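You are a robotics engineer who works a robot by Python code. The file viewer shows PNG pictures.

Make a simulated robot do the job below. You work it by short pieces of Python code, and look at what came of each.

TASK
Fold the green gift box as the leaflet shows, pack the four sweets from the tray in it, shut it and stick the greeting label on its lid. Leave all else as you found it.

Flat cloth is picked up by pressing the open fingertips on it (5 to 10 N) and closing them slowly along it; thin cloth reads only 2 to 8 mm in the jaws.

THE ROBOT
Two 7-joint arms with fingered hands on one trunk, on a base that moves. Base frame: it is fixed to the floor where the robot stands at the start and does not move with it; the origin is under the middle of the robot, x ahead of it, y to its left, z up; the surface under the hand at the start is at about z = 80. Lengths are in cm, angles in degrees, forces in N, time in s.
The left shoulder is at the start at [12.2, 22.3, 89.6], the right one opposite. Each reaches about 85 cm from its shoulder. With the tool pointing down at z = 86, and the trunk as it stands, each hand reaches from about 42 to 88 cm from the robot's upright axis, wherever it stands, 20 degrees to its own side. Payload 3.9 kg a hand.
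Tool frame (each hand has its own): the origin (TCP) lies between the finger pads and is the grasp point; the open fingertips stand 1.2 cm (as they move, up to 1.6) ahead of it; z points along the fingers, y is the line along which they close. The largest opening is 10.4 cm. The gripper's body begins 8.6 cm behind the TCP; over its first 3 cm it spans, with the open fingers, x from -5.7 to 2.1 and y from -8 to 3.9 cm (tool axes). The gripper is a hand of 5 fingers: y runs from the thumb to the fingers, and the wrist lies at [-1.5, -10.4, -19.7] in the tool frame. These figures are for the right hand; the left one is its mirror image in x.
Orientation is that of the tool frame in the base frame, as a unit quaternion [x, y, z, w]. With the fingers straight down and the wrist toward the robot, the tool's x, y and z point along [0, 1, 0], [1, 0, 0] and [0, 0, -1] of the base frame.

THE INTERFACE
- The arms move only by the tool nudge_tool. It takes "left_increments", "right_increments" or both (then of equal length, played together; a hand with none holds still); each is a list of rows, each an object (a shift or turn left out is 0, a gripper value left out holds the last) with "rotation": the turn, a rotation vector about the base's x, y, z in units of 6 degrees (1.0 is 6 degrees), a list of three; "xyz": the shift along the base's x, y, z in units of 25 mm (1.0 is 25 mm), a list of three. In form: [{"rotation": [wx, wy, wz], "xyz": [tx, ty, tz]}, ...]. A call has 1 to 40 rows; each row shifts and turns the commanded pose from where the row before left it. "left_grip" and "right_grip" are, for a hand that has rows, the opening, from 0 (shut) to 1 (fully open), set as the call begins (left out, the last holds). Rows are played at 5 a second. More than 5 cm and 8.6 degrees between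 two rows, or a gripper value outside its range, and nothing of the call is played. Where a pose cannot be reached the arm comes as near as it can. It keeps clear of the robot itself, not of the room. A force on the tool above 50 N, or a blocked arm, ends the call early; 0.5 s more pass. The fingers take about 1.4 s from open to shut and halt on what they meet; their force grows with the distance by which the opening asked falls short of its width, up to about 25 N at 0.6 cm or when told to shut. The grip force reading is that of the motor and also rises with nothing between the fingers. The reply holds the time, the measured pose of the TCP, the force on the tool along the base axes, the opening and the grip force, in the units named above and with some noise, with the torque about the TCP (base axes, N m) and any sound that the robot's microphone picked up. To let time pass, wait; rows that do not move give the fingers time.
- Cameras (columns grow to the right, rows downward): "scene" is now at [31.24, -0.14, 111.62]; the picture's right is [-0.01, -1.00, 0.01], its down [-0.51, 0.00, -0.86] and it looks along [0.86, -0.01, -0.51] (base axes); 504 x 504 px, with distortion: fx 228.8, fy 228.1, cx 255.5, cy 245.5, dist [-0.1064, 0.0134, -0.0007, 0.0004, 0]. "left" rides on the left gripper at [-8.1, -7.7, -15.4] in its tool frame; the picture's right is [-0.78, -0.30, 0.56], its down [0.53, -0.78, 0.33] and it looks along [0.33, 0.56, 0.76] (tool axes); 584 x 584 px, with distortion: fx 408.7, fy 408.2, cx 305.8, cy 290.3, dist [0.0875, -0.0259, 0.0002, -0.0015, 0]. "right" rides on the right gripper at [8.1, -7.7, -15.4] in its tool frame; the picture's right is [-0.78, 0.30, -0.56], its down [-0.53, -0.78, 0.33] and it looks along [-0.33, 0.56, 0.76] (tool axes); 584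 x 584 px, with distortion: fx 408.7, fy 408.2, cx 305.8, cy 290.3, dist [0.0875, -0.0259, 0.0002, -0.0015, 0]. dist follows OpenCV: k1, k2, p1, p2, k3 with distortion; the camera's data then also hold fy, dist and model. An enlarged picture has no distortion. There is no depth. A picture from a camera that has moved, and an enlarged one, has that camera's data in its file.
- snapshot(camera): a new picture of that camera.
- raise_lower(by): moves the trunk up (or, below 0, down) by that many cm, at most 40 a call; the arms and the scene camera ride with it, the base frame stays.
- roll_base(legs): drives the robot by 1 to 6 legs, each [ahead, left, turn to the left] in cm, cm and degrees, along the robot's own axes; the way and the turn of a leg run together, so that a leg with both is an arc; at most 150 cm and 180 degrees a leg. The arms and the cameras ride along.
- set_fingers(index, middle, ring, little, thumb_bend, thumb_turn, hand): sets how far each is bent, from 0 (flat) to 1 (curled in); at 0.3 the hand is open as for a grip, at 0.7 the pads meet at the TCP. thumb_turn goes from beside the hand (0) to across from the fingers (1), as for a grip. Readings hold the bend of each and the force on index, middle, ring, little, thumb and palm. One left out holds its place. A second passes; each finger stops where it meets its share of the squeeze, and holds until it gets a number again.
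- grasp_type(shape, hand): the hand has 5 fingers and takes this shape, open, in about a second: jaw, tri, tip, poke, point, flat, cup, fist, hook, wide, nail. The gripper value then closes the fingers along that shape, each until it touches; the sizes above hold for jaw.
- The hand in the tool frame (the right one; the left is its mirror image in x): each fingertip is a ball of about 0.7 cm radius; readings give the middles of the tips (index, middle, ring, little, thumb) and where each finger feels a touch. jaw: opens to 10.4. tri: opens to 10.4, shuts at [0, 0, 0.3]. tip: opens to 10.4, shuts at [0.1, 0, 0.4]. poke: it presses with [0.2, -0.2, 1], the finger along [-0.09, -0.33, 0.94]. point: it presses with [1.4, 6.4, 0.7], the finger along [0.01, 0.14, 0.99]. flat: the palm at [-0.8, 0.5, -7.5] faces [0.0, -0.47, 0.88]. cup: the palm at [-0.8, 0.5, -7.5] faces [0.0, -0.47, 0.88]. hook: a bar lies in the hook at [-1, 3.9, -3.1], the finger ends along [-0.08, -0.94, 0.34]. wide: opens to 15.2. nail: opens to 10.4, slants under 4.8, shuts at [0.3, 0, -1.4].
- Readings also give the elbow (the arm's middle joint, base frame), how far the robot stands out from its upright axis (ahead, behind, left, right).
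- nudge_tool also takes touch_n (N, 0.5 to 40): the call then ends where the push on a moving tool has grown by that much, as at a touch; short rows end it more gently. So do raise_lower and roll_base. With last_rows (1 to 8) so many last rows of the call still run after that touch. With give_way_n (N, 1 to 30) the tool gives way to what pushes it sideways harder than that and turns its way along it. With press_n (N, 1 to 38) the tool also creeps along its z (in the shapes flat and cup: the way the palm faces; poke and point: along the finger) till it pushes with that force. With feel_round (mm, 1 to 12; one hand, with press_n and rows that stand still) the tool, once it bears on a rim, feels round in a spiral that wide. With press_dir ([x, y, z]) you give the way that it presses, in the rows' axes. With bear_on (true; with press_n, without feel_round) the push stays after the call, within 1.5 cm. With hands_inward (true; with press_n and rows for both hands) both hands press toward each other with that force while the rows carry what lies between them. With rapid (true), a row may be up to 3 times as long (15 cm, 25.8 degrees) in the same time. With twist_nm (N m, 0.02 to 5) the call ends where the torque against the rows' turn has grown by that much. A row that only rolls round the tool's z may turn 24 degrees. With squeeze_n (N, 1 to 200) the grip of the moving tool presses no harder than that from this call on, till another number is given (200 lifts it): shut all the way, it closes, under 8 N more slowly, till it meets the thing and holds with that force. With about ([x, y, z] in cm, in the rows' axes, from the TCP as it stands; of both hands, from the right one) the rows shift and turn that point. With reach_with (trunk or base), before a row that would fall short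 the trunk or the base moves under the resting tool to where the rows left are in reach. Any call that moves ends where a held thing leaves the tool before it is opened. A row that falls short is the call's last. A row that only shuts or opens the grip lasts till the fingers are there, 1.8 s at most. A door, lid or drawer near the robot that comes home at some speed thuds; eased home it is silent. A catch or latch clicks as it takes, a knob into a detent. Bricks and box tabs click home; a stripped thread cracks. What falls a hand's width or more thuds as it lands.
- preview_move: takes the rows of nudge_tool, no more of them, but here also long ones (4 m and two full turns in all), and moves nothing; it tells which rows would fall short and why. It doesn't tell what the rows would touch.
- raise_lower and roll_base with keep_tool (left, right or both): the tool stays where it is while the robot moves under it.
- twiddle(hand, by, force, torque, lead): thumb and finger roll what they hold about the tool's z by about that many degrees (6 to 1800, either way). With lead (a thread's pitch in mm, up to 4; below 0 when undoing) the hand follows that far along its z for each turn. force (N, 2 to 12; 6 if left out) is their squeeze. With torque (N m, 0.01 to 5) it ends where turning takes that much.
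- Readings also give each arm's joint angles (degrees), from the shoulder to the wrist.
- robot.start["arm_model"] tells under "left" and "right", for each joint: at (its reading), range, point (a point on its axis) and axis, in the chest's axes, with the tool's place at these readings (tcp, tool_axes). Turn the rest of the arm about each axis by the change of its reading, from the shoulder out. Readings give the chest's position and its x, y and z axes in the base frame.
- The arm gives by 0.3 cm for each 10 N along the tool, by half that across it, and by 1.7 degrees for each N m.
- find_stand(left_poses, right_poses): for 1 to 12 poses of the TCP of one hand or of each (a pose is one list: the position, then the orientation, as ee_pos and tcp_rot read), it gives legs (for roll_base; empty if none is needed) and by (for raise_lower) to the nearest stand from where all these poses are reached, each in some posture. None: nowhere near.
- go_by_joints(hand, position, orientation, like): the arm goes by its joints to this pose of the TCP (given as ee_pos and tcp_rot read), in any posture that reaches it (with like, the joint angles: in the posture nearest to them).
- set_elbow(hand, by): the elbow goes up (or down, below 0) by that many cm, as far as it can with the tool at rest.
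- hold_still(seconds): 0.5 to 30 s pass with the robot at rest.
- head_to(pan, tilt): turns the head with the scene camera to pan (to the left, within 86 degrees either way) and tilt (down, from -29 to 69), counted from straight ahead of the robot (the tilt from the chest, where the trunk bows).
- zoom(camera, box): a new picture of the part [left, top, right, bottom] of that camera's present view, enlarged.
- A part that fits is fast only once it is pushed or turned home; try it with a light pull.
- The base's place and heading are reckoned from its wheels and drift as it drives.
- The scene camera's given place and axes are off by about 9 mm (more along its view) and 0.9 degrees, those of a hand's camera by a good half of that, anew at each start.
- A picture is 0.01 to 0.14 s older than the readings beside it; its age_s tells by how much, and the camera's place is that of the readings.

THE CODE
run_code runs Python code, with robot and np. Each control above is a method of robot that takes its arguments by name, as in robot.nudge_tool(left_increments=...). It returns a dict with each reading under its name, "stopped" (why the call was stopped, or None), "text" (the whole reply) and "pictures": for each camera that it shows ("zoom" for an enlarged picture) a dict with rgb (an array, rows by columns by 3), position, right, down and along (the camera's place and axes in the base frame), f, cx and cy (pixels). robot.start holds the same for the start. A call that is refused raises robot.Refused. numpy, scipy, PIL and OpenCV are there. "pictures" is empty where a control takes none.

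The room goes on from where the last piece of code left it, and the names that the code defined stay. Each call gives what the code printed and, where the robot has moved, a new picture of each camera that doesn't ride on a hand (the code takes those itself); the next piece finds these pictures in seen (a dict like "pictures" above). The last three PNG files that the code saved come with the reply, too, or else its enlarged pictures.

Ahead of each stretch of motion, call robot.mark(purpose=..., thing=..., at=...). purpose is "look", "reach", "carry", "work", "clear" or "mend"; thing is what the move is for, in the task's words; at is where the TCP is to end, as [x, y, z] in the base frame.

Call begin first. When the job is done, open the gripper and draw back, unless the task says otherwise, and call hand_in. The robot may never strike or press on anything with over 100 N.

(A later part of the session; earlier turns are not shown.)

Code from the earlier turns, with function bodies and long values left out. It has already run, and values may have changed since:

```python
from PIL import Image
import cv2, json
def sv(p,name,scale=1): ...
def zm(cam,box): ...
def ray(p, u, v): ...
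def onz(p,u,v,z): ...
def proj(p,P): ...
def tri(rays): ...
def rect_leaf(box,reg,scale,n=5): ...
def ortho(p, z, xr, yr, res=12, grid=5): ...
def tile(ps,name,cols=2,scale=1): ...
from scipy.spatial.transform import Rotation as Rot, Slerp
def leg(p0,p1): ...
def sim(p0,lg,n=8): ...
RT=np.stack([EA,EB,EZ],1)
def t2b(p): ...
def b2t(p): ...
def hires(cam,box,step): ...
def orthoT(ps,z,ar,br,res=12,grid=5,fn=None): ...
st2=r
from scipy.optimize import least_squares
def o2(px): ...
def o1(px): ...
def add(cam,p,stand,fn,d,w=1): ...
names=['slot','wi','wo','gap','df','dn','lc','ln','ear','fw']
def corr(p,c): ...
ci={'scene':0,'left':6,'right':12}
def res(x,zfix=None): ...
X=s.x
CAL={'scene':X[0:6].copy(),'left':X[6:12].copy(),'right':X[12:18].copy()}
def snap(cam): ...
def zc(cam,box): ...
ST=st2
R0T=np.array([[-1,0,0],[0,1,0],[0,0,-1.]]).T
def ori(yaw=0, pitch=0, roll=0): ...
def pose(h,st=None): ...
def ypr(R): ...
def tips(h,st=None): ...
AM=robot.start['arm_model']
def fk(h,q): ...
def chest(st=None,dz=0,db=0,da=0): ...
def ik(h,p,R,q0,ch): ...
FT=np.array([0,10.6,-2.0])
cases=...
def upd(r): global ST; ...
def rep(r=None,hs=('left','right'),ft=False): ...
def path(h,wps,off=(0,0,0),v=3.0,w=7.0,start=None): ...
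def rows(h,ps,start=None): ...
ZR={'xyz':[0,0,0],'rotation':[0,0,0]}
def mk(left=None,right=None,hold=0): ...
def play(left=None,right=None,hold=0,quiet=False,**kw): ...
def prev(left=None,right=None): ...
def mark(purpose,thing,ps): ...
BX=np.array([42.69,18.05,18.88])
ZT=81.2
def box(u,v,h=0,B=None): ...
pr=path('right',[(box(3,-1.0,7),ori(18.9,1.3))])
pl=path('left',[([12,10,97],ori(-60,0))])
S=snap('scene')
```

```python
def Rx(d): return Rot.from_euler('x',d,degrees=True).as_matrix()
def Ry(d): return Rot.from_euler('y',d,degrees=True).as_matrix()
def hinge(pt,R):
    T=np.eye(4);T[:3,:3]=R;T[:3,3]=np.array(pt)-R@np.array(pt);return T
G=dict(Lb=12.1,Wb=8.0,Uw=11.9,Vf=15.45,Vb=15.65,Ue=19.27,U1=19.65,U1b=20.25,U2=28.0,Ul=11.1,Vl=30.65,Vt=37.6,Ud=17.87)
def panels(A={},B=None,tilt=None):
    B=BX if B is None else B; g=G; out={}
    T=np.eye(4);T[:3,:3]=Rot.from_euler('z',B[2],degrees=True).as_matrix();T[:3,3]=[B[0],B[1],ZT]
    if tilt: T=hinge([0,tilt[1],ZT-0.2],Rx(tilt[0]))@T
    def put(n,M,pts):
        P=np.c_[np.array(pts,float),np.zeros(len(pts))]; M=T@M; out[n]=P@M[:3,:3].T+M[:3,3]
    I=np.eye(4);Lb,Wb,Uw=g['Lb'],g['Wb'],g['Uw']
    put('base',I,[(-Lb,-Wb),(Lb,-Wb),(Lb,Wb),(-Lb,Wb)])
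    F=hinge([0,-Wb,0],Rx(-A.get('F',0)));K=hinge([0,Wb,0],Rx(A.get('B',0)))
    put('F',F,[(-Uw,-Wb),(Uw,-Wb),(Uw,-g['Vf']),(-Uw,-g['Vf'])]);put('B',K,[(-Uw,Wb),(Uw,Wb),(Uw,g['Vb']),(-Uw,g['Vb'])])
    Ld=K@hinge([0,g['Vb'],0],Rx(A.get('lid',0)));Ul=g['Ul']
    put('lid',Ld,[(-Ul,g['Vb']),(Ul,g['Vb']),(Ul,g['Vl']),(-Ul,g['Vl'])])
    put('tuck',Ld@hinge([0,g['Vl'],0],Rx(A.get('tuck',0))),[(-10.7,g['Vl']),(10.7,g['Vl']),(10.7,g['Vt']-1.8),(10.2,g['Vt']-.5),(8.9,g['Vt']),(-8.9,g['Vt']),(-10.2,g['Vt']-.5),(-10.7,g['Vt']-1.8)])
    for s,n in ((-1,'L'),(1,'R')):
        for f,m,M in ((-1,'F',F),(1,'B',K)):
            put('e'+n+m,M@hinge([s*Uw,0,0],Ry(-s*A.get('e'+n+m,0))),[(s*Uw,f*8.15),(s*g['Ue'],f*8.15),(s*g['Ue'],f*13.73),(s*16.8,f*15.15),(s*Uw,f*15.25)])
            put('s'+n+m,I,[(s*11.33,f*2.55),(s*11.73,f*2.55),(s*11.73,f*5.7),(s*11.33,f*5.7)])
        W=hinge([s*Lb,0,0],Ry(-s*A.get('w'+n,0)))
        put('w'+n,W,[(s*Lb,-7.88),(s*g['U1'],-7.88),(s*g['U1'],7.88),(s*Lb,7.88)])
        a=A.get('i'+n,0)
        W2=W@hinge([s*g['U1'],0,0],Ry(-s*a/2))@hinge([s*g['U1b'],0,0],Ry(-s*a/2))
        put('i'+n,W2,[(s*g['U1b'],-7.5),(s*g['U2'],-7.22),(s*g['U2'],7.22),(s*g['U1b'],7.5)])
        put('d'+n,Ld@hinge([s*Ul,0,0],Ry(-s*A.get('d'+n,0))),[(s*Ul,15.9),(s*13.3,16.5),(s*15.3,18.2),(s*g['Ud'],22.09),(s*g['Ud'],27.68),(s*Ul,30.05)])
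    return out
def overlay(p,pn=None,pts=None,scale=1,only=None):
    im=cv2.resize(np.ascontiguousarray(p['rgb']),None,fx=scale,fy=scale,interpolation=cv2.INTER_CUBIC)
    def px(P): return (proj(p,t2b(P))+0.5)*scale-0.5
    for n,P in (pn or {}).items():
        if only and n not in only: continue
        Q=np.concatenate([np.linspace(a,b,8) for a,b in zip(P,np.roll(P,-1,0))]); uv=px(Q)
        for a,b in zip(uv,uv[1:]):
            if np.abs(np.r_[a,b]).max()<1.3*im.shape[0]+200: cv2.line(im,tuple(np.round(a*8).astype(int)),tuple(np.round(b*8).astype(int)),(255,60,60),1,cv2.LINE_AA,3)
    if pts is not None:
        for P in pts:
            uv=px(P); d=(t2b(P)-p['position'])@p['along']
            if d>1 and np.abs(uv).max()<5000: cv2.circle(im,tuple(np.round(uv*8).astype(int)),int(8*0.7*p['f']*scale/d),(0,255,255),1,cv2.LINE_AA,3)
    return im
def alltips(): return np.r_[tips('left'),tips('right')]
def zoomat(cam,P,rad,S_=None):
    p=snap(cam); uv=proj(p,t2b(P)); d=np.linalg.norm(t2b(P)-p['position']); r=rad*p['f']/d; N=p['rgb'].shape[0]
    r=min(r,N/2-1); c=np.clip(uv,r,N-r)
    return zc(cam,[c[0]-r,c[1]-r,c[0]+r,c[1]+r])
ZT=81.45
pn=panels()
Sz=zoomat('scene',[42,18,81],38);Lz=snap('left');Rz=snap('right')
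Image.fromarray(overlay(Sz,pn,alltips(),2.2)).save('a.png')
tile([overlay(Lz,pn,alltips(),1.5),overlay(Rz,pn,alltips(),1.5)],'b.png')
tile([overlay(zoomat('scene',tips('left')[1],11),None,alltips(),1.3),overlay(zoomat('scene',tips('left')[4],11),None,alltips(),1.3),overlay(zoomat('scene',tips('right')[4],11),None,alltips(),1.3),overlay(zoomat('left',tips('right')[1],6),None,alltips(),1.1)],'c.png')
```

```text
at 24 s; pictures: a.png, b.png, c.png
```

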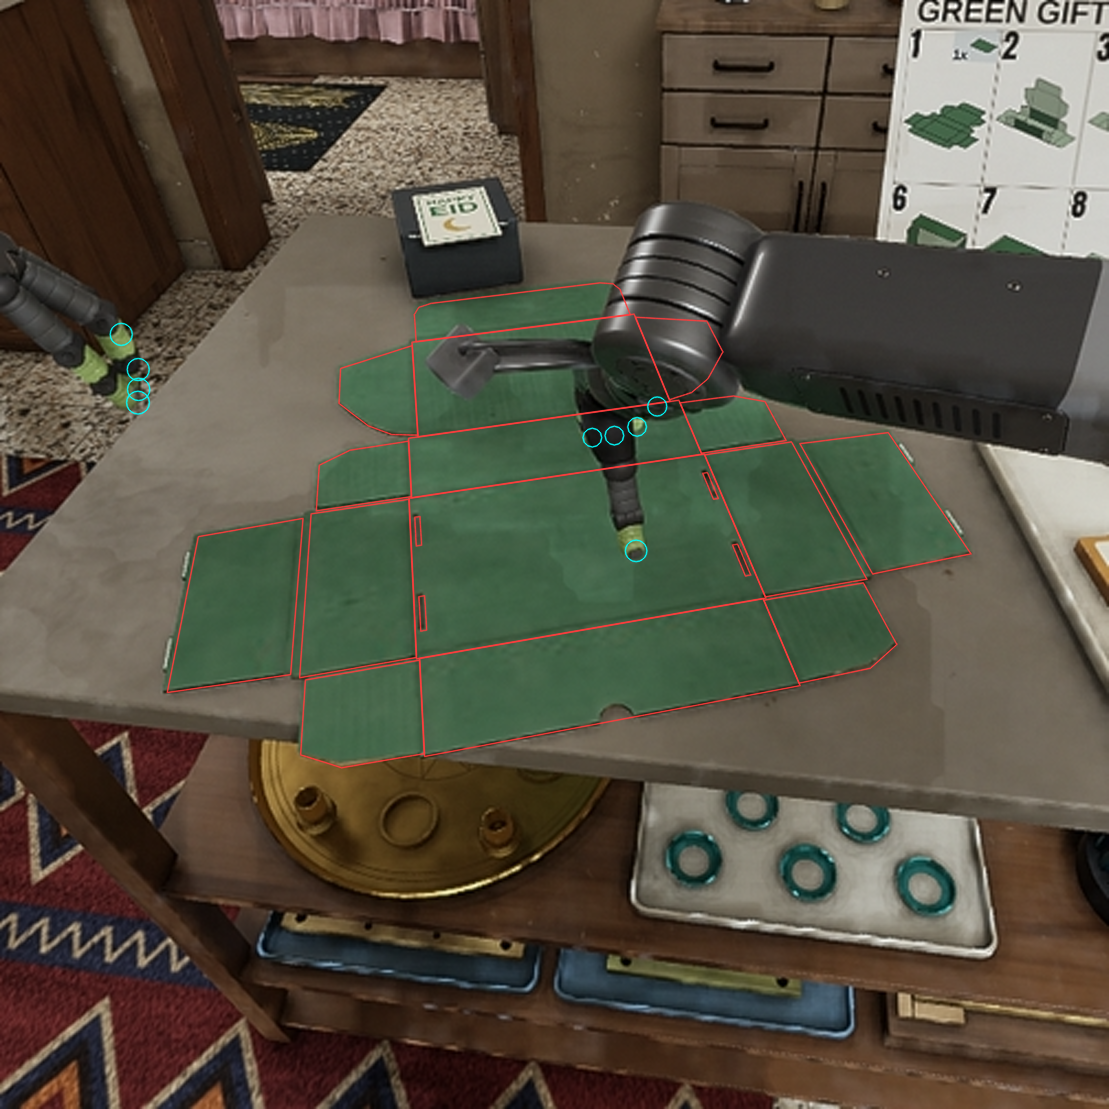

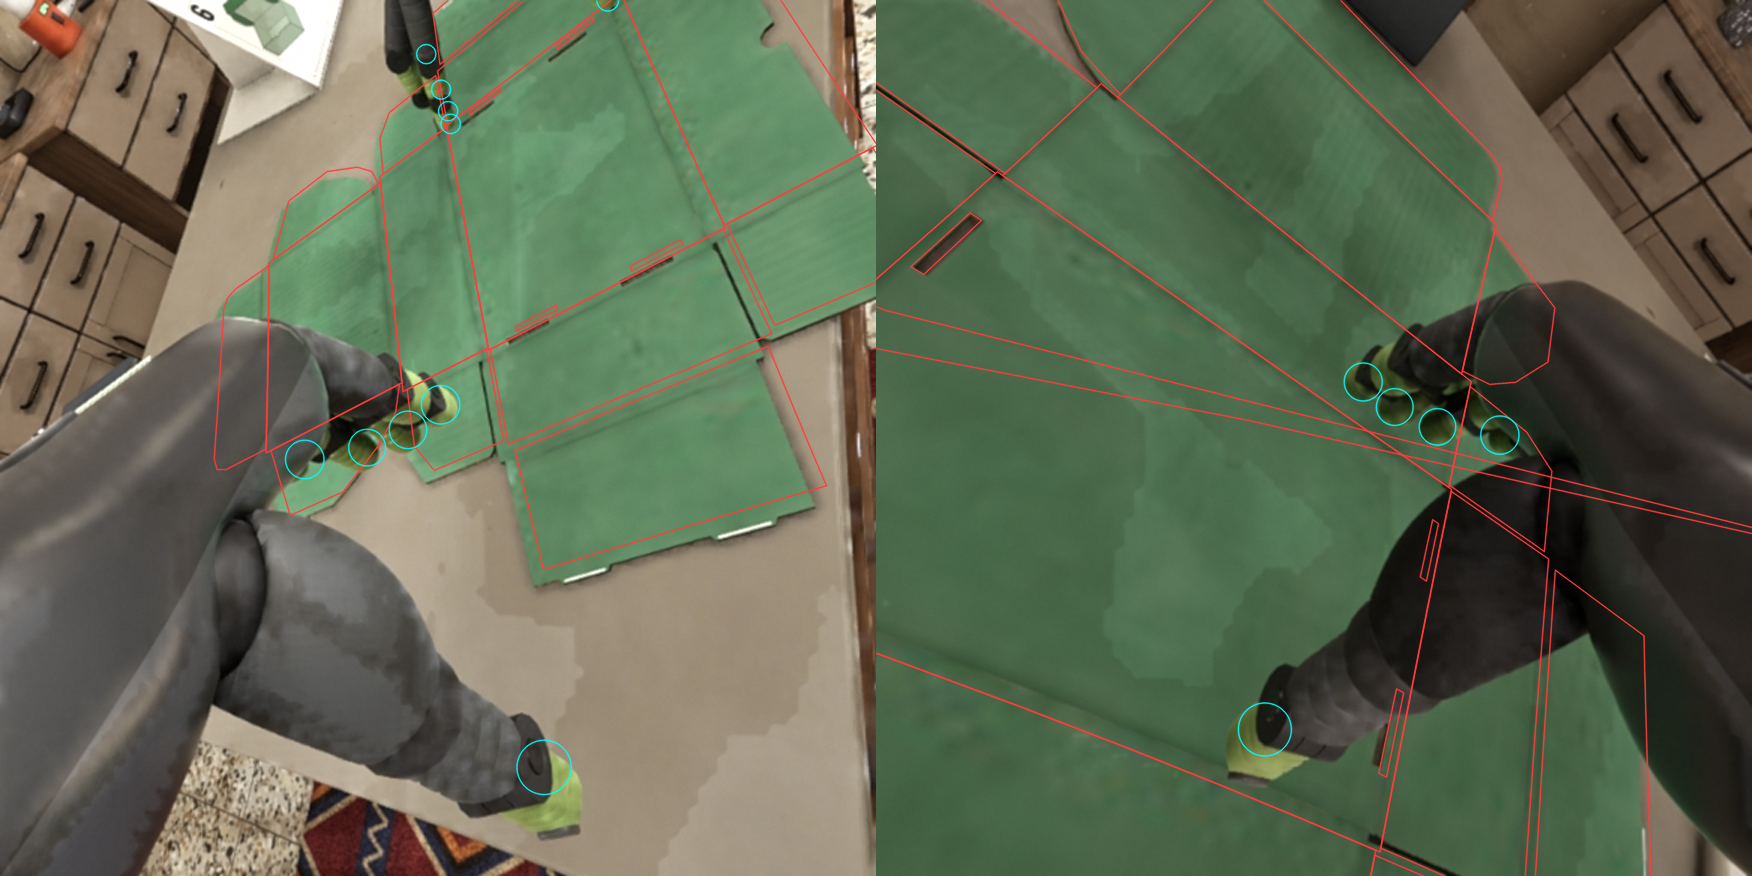

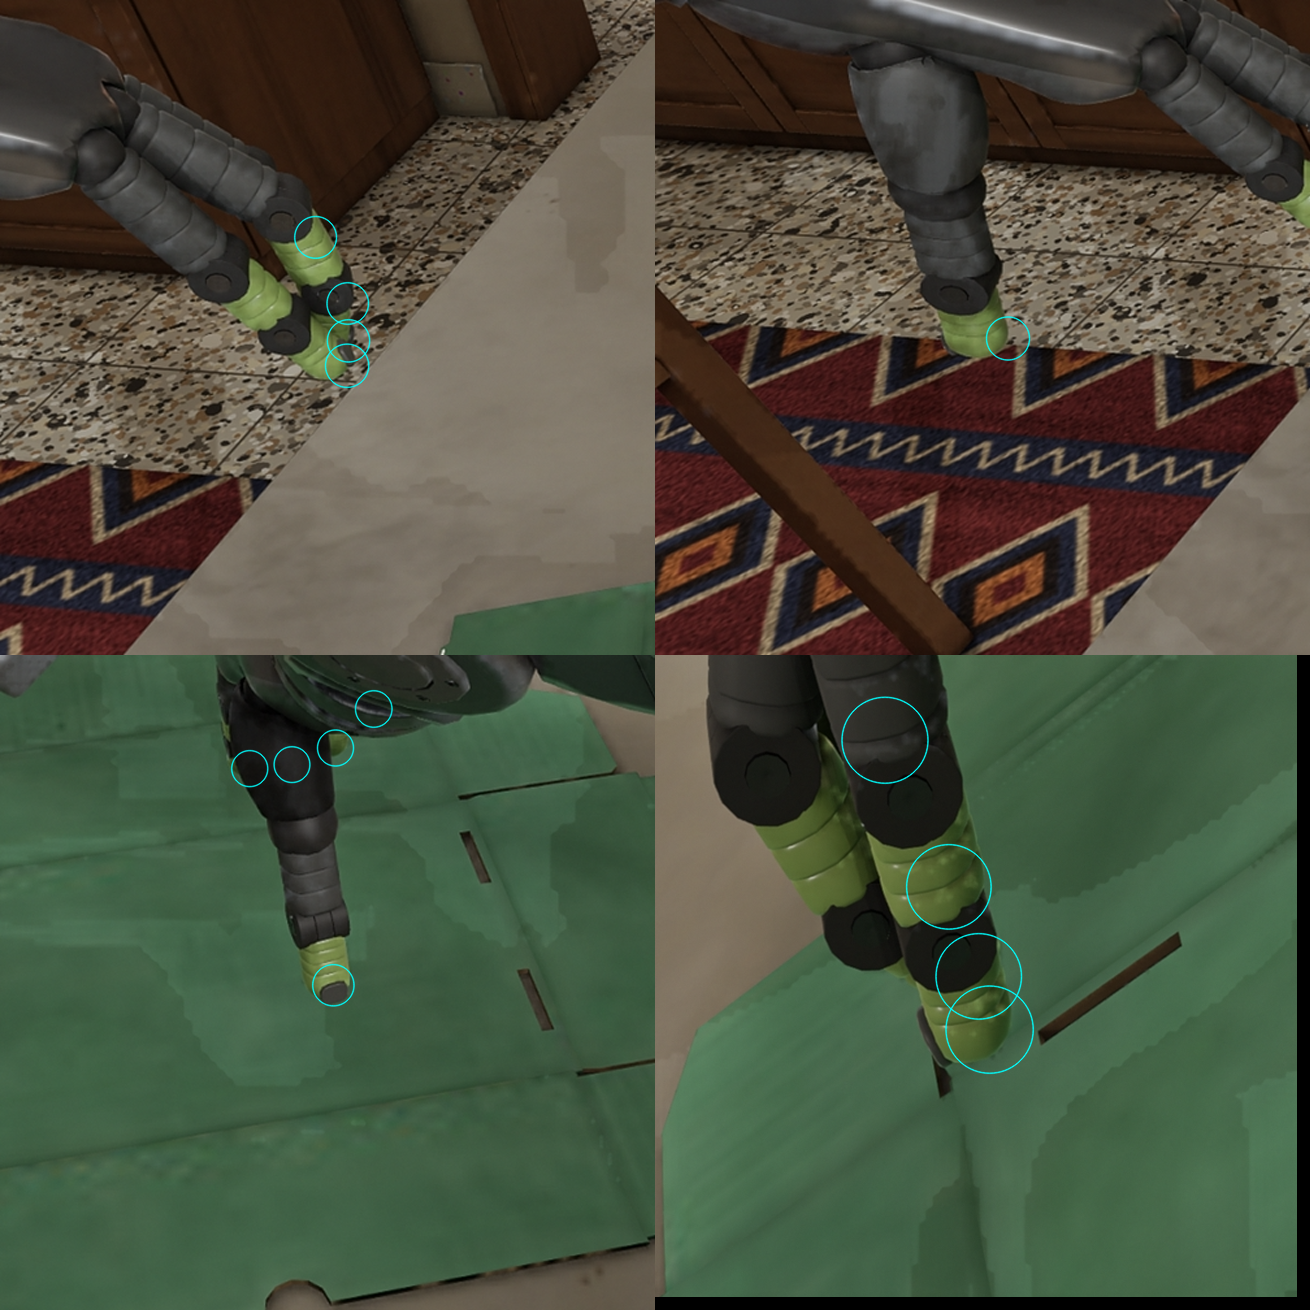

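```python
V3=dict(S=Sz,L=Lz,R=Rz,HS=hires('scene',[130,170,360,320],80),HL=hires('left',[130,0,584,400],200),HR=hires('right',[0,0,440,584],292))
pr=path('right',[(box(3,-1.0,3.2),ori(18.9,1.3),2.5)])
mark('reach','green gift box',box(3,-1,1.1))
play(right=pr,quiet=True)
pr=path('right',[(box(3,-1.0,-0.8),ori(18.9,1.3),0.3)])
play(right=pr,touch_n=4); rep(hs=['right'],ft=True)
```

```text
t 28.5 stopped: stopped in row 14 (right hand): the force on the tool changed by as much as was asked; the commanded pose now lies on the row's line, as far along as the tool got []
  right p [45.92 18.12 81.28] ypr [19.24  1.37 -0.17] F [-0.2   0.36  1.5 ] w 10.4 ff [0.0, 0.2, 0.0, 0.1, 0.8, 0.0] q [  94.    6. -103.   73.   57.  -55.   63.]
   ["right joints allow a turn about the tool's z of: [80.0, -90.0]", "stopped in row 14 (right hand): the force on the tool changed by as much as was asked; the commanded pose now lies on the row's line, as far along as the tool got"]
t 28.5 stopped: stopped in row 14 (right hand): the force on the tool changed by as much as was asked; the commanded pose now lies on the row's line, as far along as the tool got []
  right p [45.92 18.12 81.28] ypr [19.24  1.37 -0.17] F [-0.2   0.36  1.5 ] w 10.4 ff [0.0, 0.2, 0.0, 0.1, 0.8, 0.0] q [  94.    6. -103.   73.   57.  -55.   63.]
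   tips [[43.39, 23.43, 81.12], [44.95, 24.07, 80.94], [46.59, 24.62, 81.49], [48.03, 24.89, 83.31], [47.91, 12.32, 80.98]] [0.3, 0.3, 0.3, 0.3, 0.29, 0.97]
   ["right joints allow a turn about the tool's z of: [80.0, -90.0]", "stopped in row 14 (right hand): the force on the tool changed by as much as was asked; the commanded pose now lies on the row's line, as far along as the tool got"]
at 29 s; pictures: scene, 106_zoom.png, 107_zoom.png, 108_zoom.png
```

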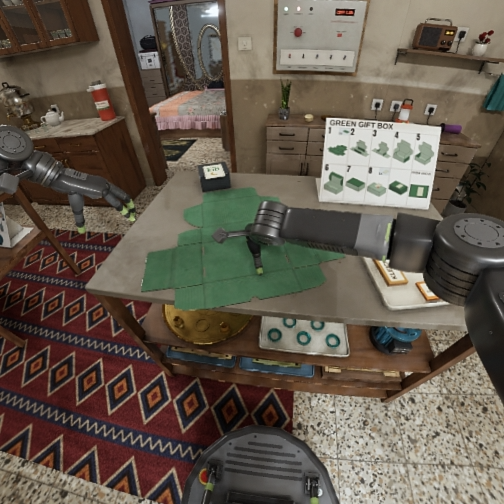

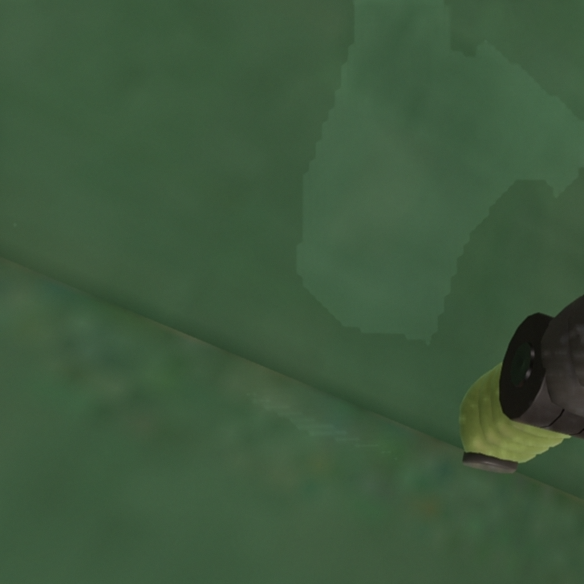

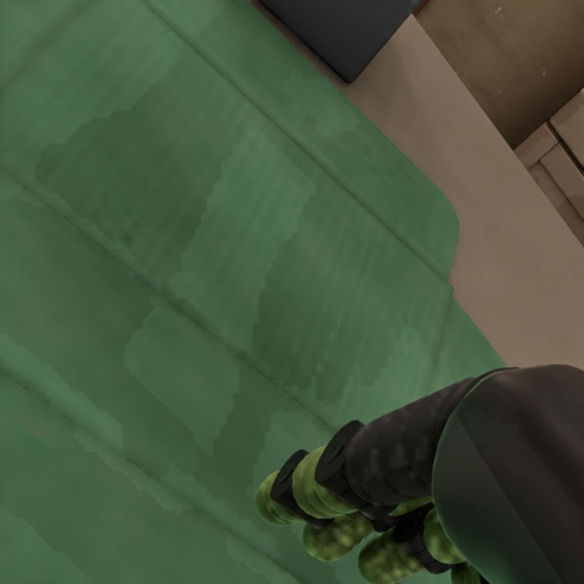

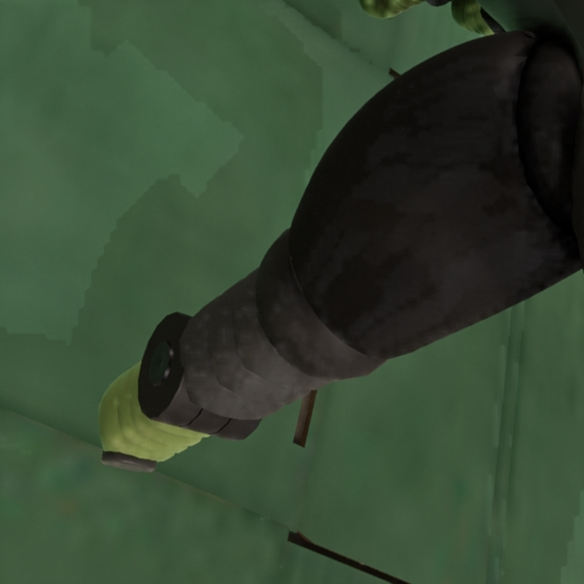

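```python
ZT=80.25
s=least_squares(lambda x:res(x,80.25),X,loss='soft_l1',f_scale=2.5); X2=s.x
print(X2[:18].reshape(3,6),X2[18:25],np.sqrt(np.mean(s.fun**2))); print({n:X2[25+2*i:27+2*i] for i,n in enumerate(names)})
# outline edges (unit model), with outward normals
def edges():
    E=[]
    for sx in (-1,1):
        def e(a,b,n): E.append((np.array([sx*a[0],a[1]]),np.array([sx*b[0],b[1]]),np.array([sx*n[0],n[1]])/np.hypot(*n)))
        e((28.01,-2),(28.01,2),(1,0)); e((21,7.47),(27.5,7.24),(0.03,1)); e((21,-7.47),(27.5,-7.24),(0.03,-1))
        e((19.27,9),(19.27,13.2),(1,0)); e((19.27,-9),(19.27,-13.2),(1,0)); e((2,-15.45),(11.4,-15.45),(0,-1))
        e((17.86,22.5),(17.86,27.3),(1,0))
    return E
def greenness(im):
    f=im.astype(float)+5; return (f[...,1]-f[...,0])/(f[...,1]+f[...,0])
def sample(ps,P):
    out=np.full(P.shape[:-1]+(3,),np.nan); best=np.zeros(P.shape[:-1])
    for p in ps:
        uv=proj(p,P).astype(np.float32); h,w=p['rgb'].shape[:2]
        m=np.minimum(np.minimum(uv[...,0],w-1-uv[...,0]),np.minimum(uv[...,1],h-1-uv[...,1]))
        i2=cv2.remap(np.ascontiguousarray(p['rgb']).astype(np.float32),uv[...,0],uv[...,1],cv2.INTER_LINEAR)
        k=m>best; out[k]=i2[k]; best[k]=m[k]
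    return out
def bpt(uv,B,k):
    th=np.radians(B[2]);uv=np.asarray(uv)*k
    return t2b(np.stack([B[0]+uv[...,0]*np.cos(th)-uv[...,1]*np.sin(th),B[1]+uv[...,0]*np.sin(th)+uv[...,1]*np.cos(th),np.full(uv.shape[:-1],ZT)],-1))
def find_edges(ps,c,B,k,rng=1.2,E=None):
    qs=[corr(p,c) for p in ps]; out=[]; ts=np.arange(-rng,rng,0.03)
    for a,b,n in (E or edges()):
        for f in np.linspace(0,1,5):
            m=a+(b-a)*f; tg=np.array([-n[1],n[0]])
            UV=m+ts[None,:,None]*n+np.linspace(-.25,.25,7)[:,None,None]*tg
            im=sample(qs,bpt(UV,B,k))
            if np.isnan(im).any(): continue
            im=im.mean(0); g=greenness(im); 
            if g[:6].mean()<0.1 or g[-6:].mean()>0.03 or im[-6:].mean()<70: continue
            G_=im[:,1]-im[:,0]; thr=(np.median(G_[:10])+min(G_[-8:].mean(),0)*0.5)/2
            i=np.argmax(G_<thr)
            if i<3: continue
            P=bpt(m+ts[i]*n,B,k); q=qs[0]; d=P-q['position']
            out.append((np.array([d@q['right'],d@q['down'],d@q['along']]),m,n))
    for sx in (-1,1):
        for f in (-1,1):
            m=np.array([sx*11.53,f*4.12]); us=np.arange(-0.5-rng*.4,0.5+rng*.4,0.03); vs=np.arange(-2.3-rng*.3,2.3+rng*.3,0.05)
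            UV=m+np.stack(np.meshgrid(us,vs),-1); im=sample(qs,bpt(UV,B,k))
            if np.isnan(im).any(): continue
            msk=greenness(im)<0.05; ar=msk.sum()*0.03*0.05
            if 0.7<ar<2.0 and not (msk[0].any() or msk[-1].any() or msk[:,0].any() or msk[:,-1].any()):
                P=bpt(UV[msk].mean(0),B,k); q=qs[0]; d=P-q['position']; dd=np.array([d@q['right'],d@q['down'],d@q['along']])
                for _ in range(3): out+= [(dd,m,np.array([1.,0])),(dd,m,np.array([0,1.]))]
    return out
def eres(p,c,found,B,k):
    q=corr(p,c); M=np.stack([q['right'],q['down'],q['along']],1); th=np.radians(B[2]); o=[]
    for d,m,n in found:
        d=M@d; P=b2t(q['position']+d*(ZT-q['position'][2])/d[2])[:2]-B[:2]
        uv=np.array([P[0]*np.cos(th)+P[1]*np.sin(th),-P[0]*np.sin(th)+P[1]*np.cos(th)])
        o.append((uv-m*k)@n)
    return np.array(o)
Rt=hires('right',[0,0,440,584],292)
views=[('scene',V3['HS']),('left',V3['HL']),('right',V3['HR']),('right',Rt)]
y=np.r_[X2,X2[18:21]]
for it in range(3):
    k=y[27]/28.01
    F=[find_edges(ps,y[ci[c]:ci[c]+6],y[-3:],k,1.6 if it==0 else 0.8) for c,ps in views]
    def f2(y):
        k=y[27]/28.01
        return np.r_[res(y[:-3],80.25),np.concatenate([eres(ps[0],y[ci[c]:ci[c]+6],f,y[-3:],k) for (c,ps),f in zip(views,F)])/0.2,(y[-3:]-y[18:21])/[.4,.4,.3]]
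    s=least_squares(f2,y,loss='soft_l1',f_scale=2); y=s.x
    print([len(f) for f in F],[np.round(np.std(eres(ps[0],y[ci[c]:ci[c]+6],f,y[-3:],y[27]/28.01)),2) for (c,ps),f in zip(views,F)])
print(y[:18].reshape(3,6),y[18:25],y[-3:],y[27]/28.01)
tile([overlay(zoomat('scene',tips('right')[4],8),None,alltips(),1.3)],'a.png',1)
```

```text
[[-0.12  0.39  2.12  0.2  -0.79 -0.45]
 [-0.5  -0.21  0.23 -0.11 -0.16 -0.33]
 [ 0.04  0.84 -0.34 -0.38  0.17  0.12]] [42.49 18.8  18.9  42.21 18.02 19.59 80.26] 0.531171892202741
{'slot': array([11.8 ,  4.22]), 'wi': array([28.68,  7.4 ]), 'wo': array([20.42,  8.07]), 'gap': array([12.22,  8.2 ]), 'df': array([18.3 , 28.33]), 'dn': array([18.28, 22.61]), 'lc': array([11.38, 31.45]), 'ln': array([11.4 , 16.04]), 'ear': array([19.74, 14.05]), 'fw': array([12.18, 15.82])}
numpy/_core/_methods.py:222: RuntimeWarning: Degrees of freedom <= 0 for slice
  ret = _var(a, axis=axis, dtype=dtype, out=out, ddof=ddof,
numpy/_core/_methods.py:180: RuntimeWarning: invalid value encountered in divide
  arrmean = um.true_divide(arrmean, div, out=arrmean,
numpy/_core/_methods.py:214: RuntimeWarning: invalid value encountered in scalar divide
  ret = ret.dtype.type(ret / rcount)
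[84, 62, 0, 0] [np.float64(0.04), np.float64(0.11), np.float64(nan), np.float64(nan)]
[87, 67, 6, 6] [np.float64(0.03), np.float64(0.07), np.float64(0.03), np.float64(0.05)]
[87, 67, 6, 6] [np.float64(0.03), np.float64(0.07), np.float64(0.03), np.float64(0.04)]
[[ 0.19  0.31  2.48  0.21 -0.62 -0.29]
 [-0.19 -0.55  0.51  0.01  0.11 -0.25]
 [ 0.13  0.9   0.2  -0.44  0.3   0.25]] [43.02 18.92 18.69 42.25 17.69 19.42 80.26] [43.04 18.91 18.66] 1.0171167150104272
at 29 s; pictures: a.png
```

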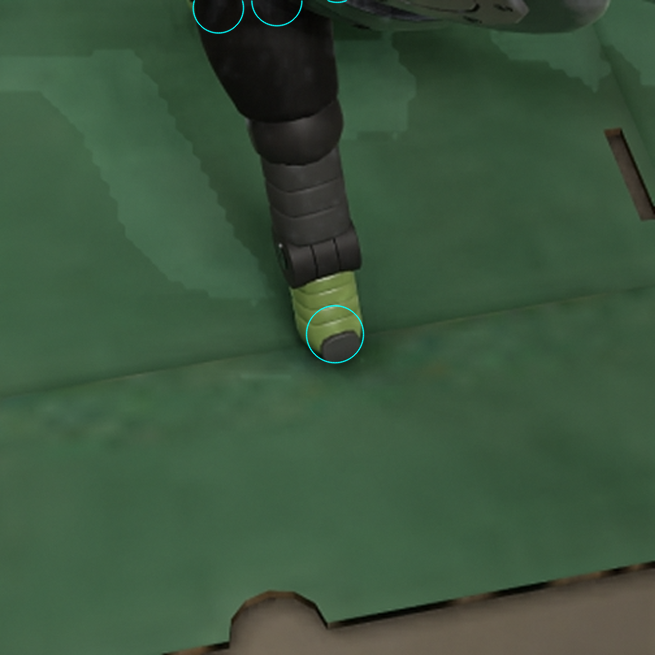

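```python
CAL={'scene':y[0:6].copy(),'left':y[6:12].copy(),'right':y[12:18].copy()}
BX=y[-3:].copy(); KS=y[27]/28.01
_panels=panels
def panels(A={},B=None,tilt=None):
    B=BX if B is None else B
    o=_panels(A,B,None); c=np.array([B[0],B[1],ZT]); o={n:(P-c)*KS+c for n,P in o.items()}
    if tilt:
        T=hinge([0,tilt[1],80],Rx(tilt[0])); o={n:P@T[:3,:3].T+T[:3,3] for n,P in o.items()}
    return o
Hs=[corr(p,CAL['scene']) for p in hires('scene',[80,150,500,340],105)]
Image.fromarray(orthoT(Hs,80,(0,110),(-8,72),13)).save('a.png')
Hl=[corr(p,CAL['left']) for p in hires('left',[440,0,584,584],200)]
Image.fromarray(orthoT(Hl,80,(5,50),(-5,10),28,grid=1)).save('b.png')
```

```text
at 29 s; pictures: a.png, b.png
```

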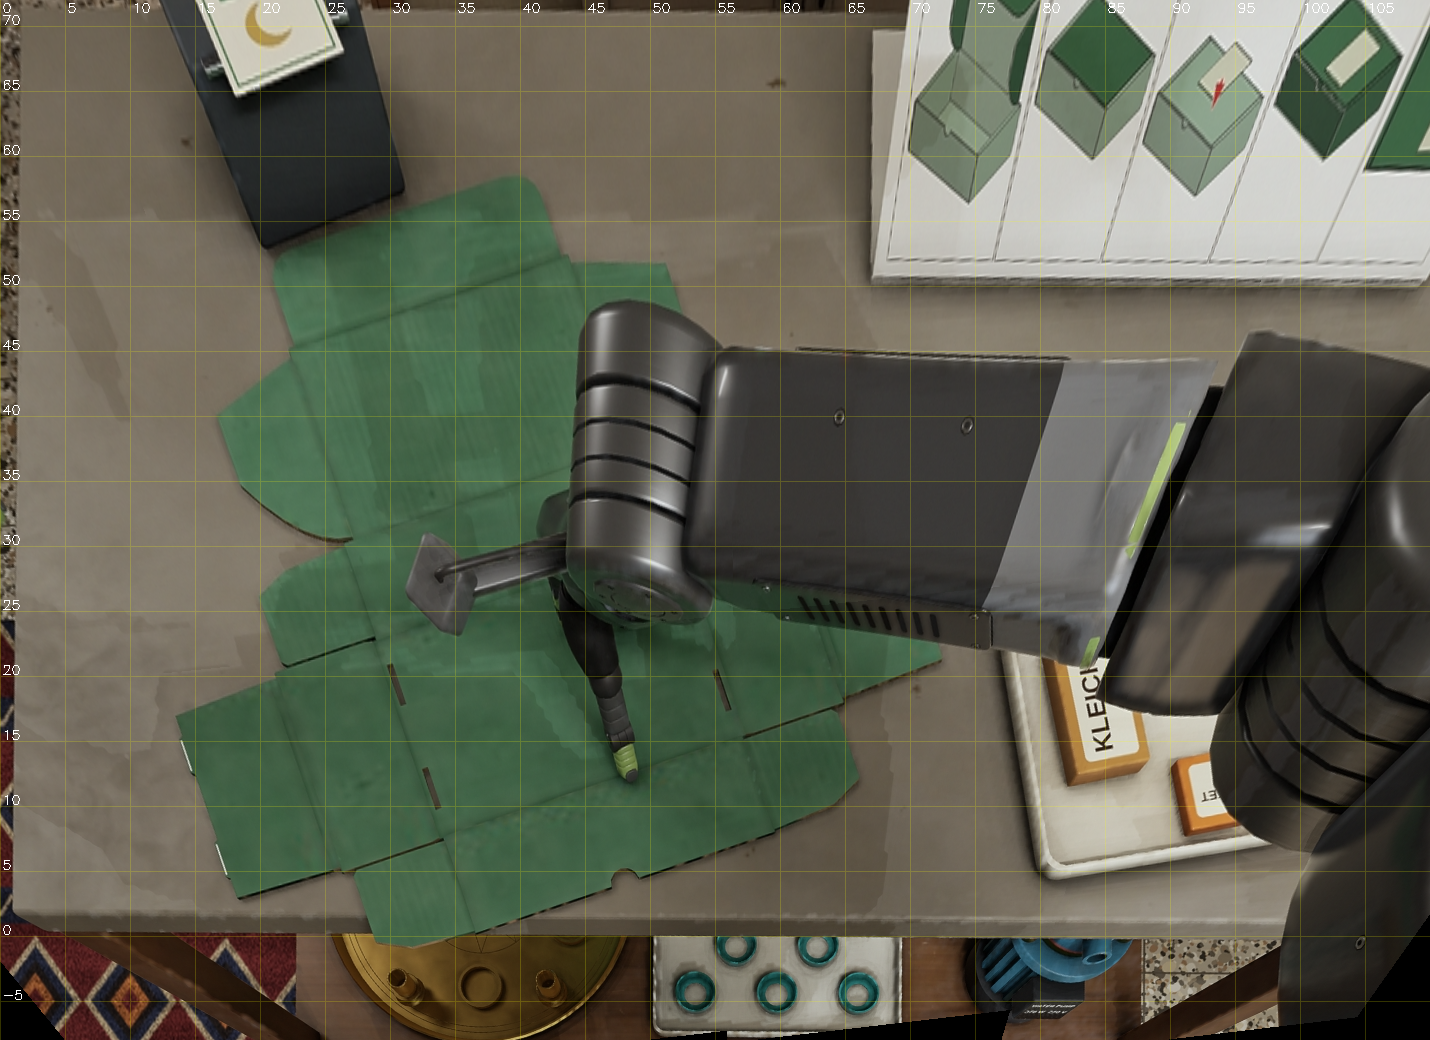

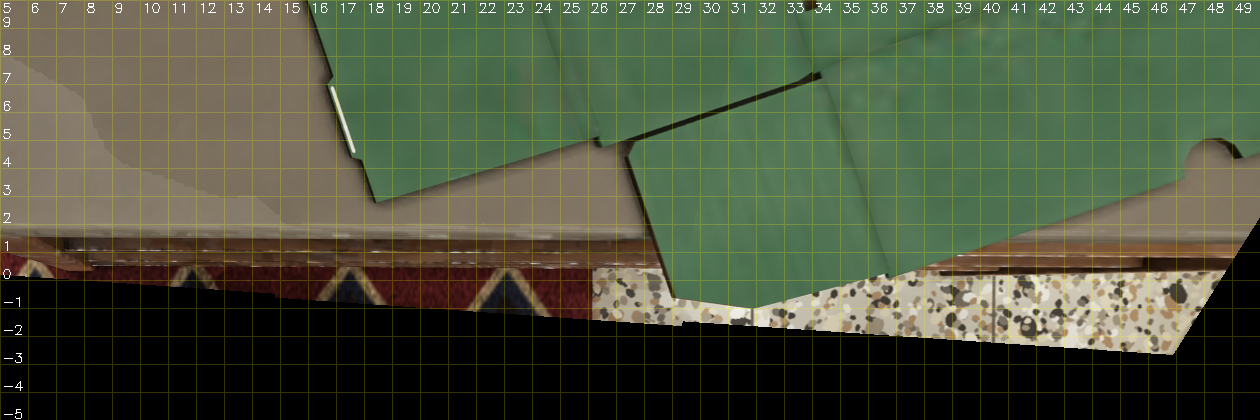

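```python
p0,R0_=pose('right')
Rg=ori(18.7,1.0)
pr=path('right',[(p0+[0,0,0.6],Rg,0.6),(box(2.5,-0.3,1.6),Rg,0.8),(box(2.5,-0.3,1.05),Rg,0.4)])
mark('reach','green gift box',pr); play(right=pr,quiet=True)
B1=np.array([45,5.6,-0.3])
p0,R0_=pose('right')
ps=[(p0,R0_)]*4
for f in np.linspace(0,1,17)[1:]:
    g=f*f*(3-2*f); Bq=BX+(B1-BX)*np.array([g,g,max(0,(g-0.08)/0.92)])
    q=box(2.5,-0.3,0,Bq); q[2]=p0[2]; ps.append((q,ori(Bq[2],1.0)))
mark('carry','green gift box',ps)
play(right=ps,press_n=10,hold=1); rep(hs=['right'],ft=True)
BXo=BX.copy(); BX=B1.copy()
Sz=zoomat('scene',[45,12,81],40);Image.fromarray(overlay(Sz,panels(),alltips(),2.2)).save('a.png')
Image.fromarray(overlay(snap('left'),panels(),alltips(),1.5)).save('b.png')
```

```text
t 34.5 stopped: None []
  right p [47.38  5.79 81.07] ypr [-0.16  2.6   0.46] F [-0.35  4.77 10.7 ] w 9.98 ff [0.1, 11.3, 0.1, 0.0, 0.0, 0.1] q [  92.    8. -102.  101.   44.  -84.  101.]
   ["right joints allow a turn about the tool's z of: [100.0, -70.0]"]
t 34.5 stopped: None []
  right p [47.38  5.79 81.07] ypr [-0.16  2.6   0.46] F [-0.35  4.77 10.7 ] w 9.98 ff [0.1, 11.3, 0.1, 0.0, 0.0, 0.1] q [  92.    8. -102.  101.   44.  -84.  101.]
   tips [[46.75, 11.64, 81.04], [48.48, 11.83, 80.94], [50.17, 11.69, 81.38], [51.63, 11.43, 83.17], [47.41, -0.11, 80.74]] [0.3, 0.29, 0.3, 0.3, 0.12, 0.97]
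   ["right joints allow a turn about the tool's z of: [100.0, -70.0]"]
at 35 s; pictures: scene, a.png, b.png
```

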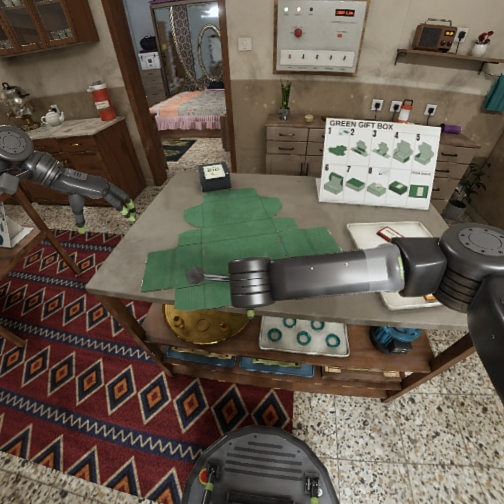

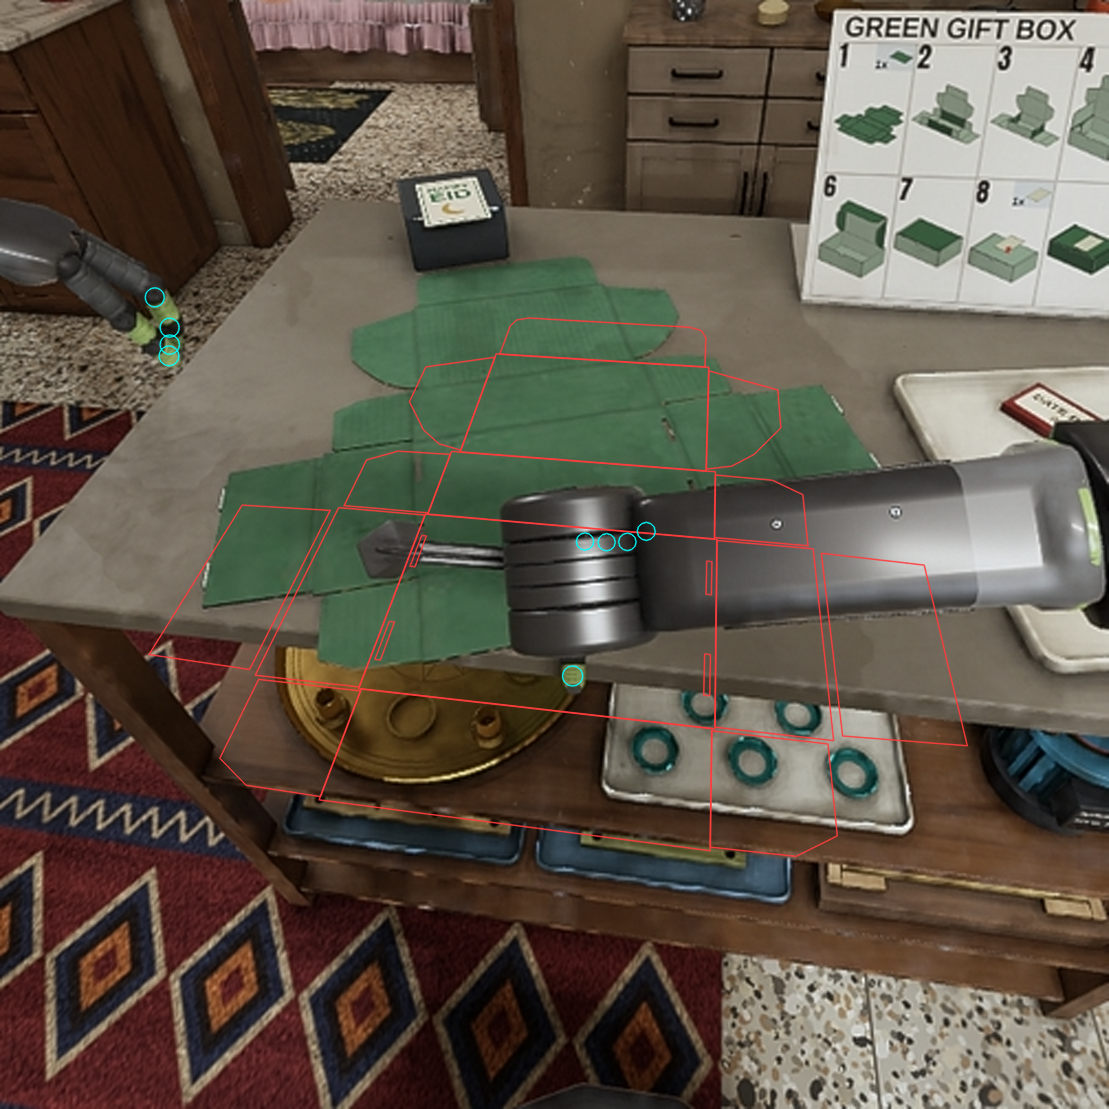

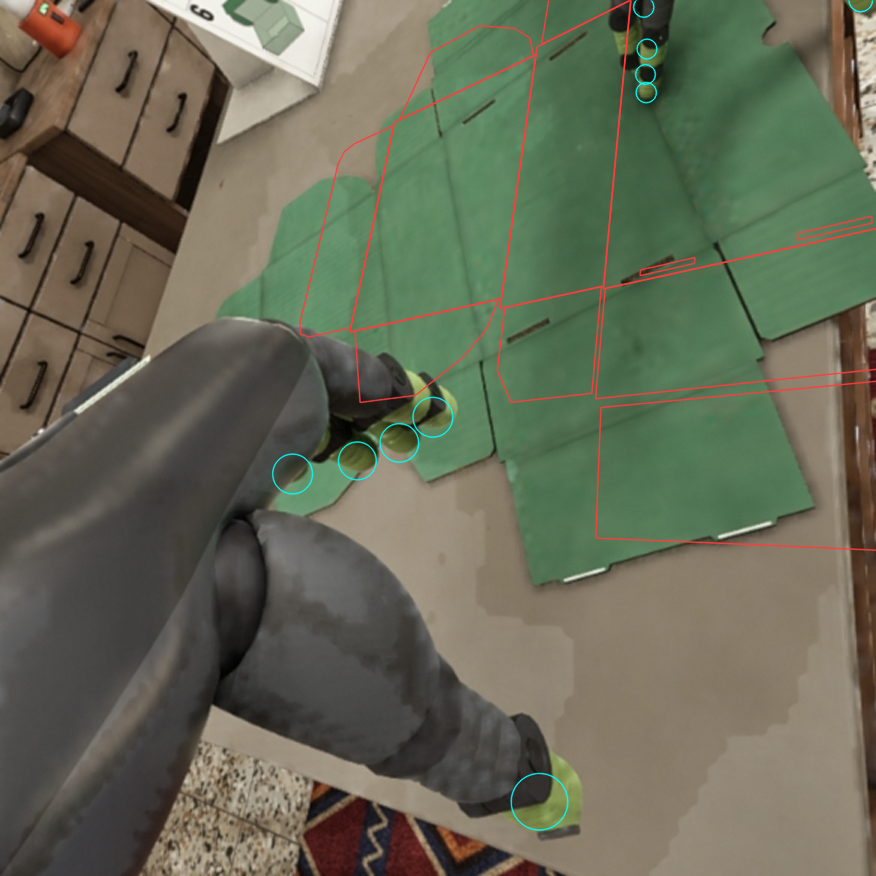

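```python
BX=BXo.copy()
IR=np.array([0.64,5.84,0.3]); IL=np.array([-0.61,5.85,0.23])
Rr=ori(18.7,-9,-6); Rl=ori(18.7,-9,6)
tr=tips('right')[0]
pr=path('right',[(tr+[0,0,2.5],None,1.3),(box(21.1,9.8,3.5),Rr,3.2),(box(21.1,9.8,1.6),Rr,1.0)],off=IR)
pl=path('left',[(box(-21.1,9.8,5),Rl,2.5),(box(-21.1,9.8,1.6),Rl,1.2)],off=IL)
prev(pl,pr)
```

```text
15 every row is in reach
left fingertips at the last pose, as now bent (base frame): [[60.8, -13.0, 81.8], [59.1, -13.1, 81.9], [57.4, -13.0, 82.5], [56.1, -13.1, 84.5], [61.1, -24.6, 83.8]]
right fingertips at the last pose, as now bent (base frame): [[102.9, -10.8, 81.0], [104.6, -10.5, 81.1], [106.2, -10.4, 81.7], [107.5, -10.2, 83.7], [103.9, -22.2, 83.4]]
at 35 s; pictures: scene
```

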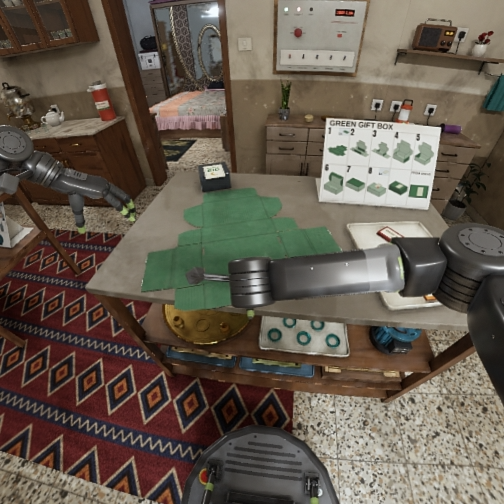

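```python
import re,ast
def cmdpose(h):
    t=robot.preview_move(**{h+'_increments':[ZR]})['text']
    m=re.search(h+r' fingertips at the last pose[^:]*: (\[\[.*?\]\])',t); P=b2t(np.array(ast.literal_eval(m.group(1))))
    L=np.array(ST[h+'_fingertips']); p,R=pose(h)
    Rk,_=Rot.align_vectors(P-P.mean(0),L-L.mean(0)); Rk=Rk.as_matrix()
    ang=np.degrees(Rot.from_matrix(Rk@R.T).magnitude())
    if ang<1.2: Rk=R
    return P.mean(0)-Rk@L.mean(0),Rk
def mk(left=None,right=None,hold=0):
    a={}
    for h,ps in (('left',left),('right',right)):
        if ps is not None: a[h+'_increments']=rows(h,ps,cmdpose(h) if USECMD else None)
    n=max(len(v) for v in a.values())+hold
    for k in a: a[k]=a[k]+[ZR]*(n-len(a[k]))
    return a,n
USECMD=True
for h in ('left','right'): print(pose(h)[0],cmdpose(h)[0],ypr(cmdpose(h)[1]))
mark('reach','green gift box',pr)
play(pl,pr,hold=1); print(tips('left'),tips('right'),ST['right_bend'])
tile([overlay(zoomat('scene',tips('left')[0],9),panels(),alltips(),1.2),overlay(zoomat('scene',tips('right')[0],9),panels(),alltips(),1.2),overlay(zoomat('left',tips('left')[0],5),panels(),alltips(),1.03),overlay(zoomat('right',tips('right')[0],5),panels(),alltips(),1.03)],'a.png')
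```

```text
[11.99  9.98 97.03] [12.02  9.9  97.  ] [-59.11   0.5    1.39]
[47.38  5.79 81.07] [47.39  5.3  80.38] [-0.69  1.14  0.32]
t 37.9 stopped: None []
  left p [21.37 15.86 83.01] ypr [18.2  -9.3   4.52] F [-0.52  0.38 -0.5 ] w 10.39 ff [0.0, 0.1, 0.1, 0.0, 0.0, 0.0] q [ 81.  50. -77.  88.  56. -78.  56.]
  right p [62.1  29.78 83.05] ypr [18.83 -8.95 -6.26] F [ 0.47 -0.6  -0.5 ] w 9.93 ff [0.0, 0.0, 0.0, 0.1, 0.1, 0.1] q [ 92.   4. -91.  32.  77. -59.  12.]
   ["left joints allow a turn about the tool's z of: [110.0, -110.0]", "right joints allow a turn about the tool's z of: [50.0, -20.0]"]
[[20.07 21.47 81.79]
 [18.48 20.96 81.79]
 [16.82 20.63 82.26]
 [15.55 20.21 84.2 ]
 [23.21 10.3  83.82]] [[59.77 35.03 81.78]
 [61.47 35.6  81.9 ]
 [62.9  36.24 82.5 ]
 [64.05 36.74 84.47]
 [63.94 24.23 83.91]] [0.3, 0.3, 0.3, 0.3, 0.13, 0.98]
at 38 s; pictures: scene, a.png
```

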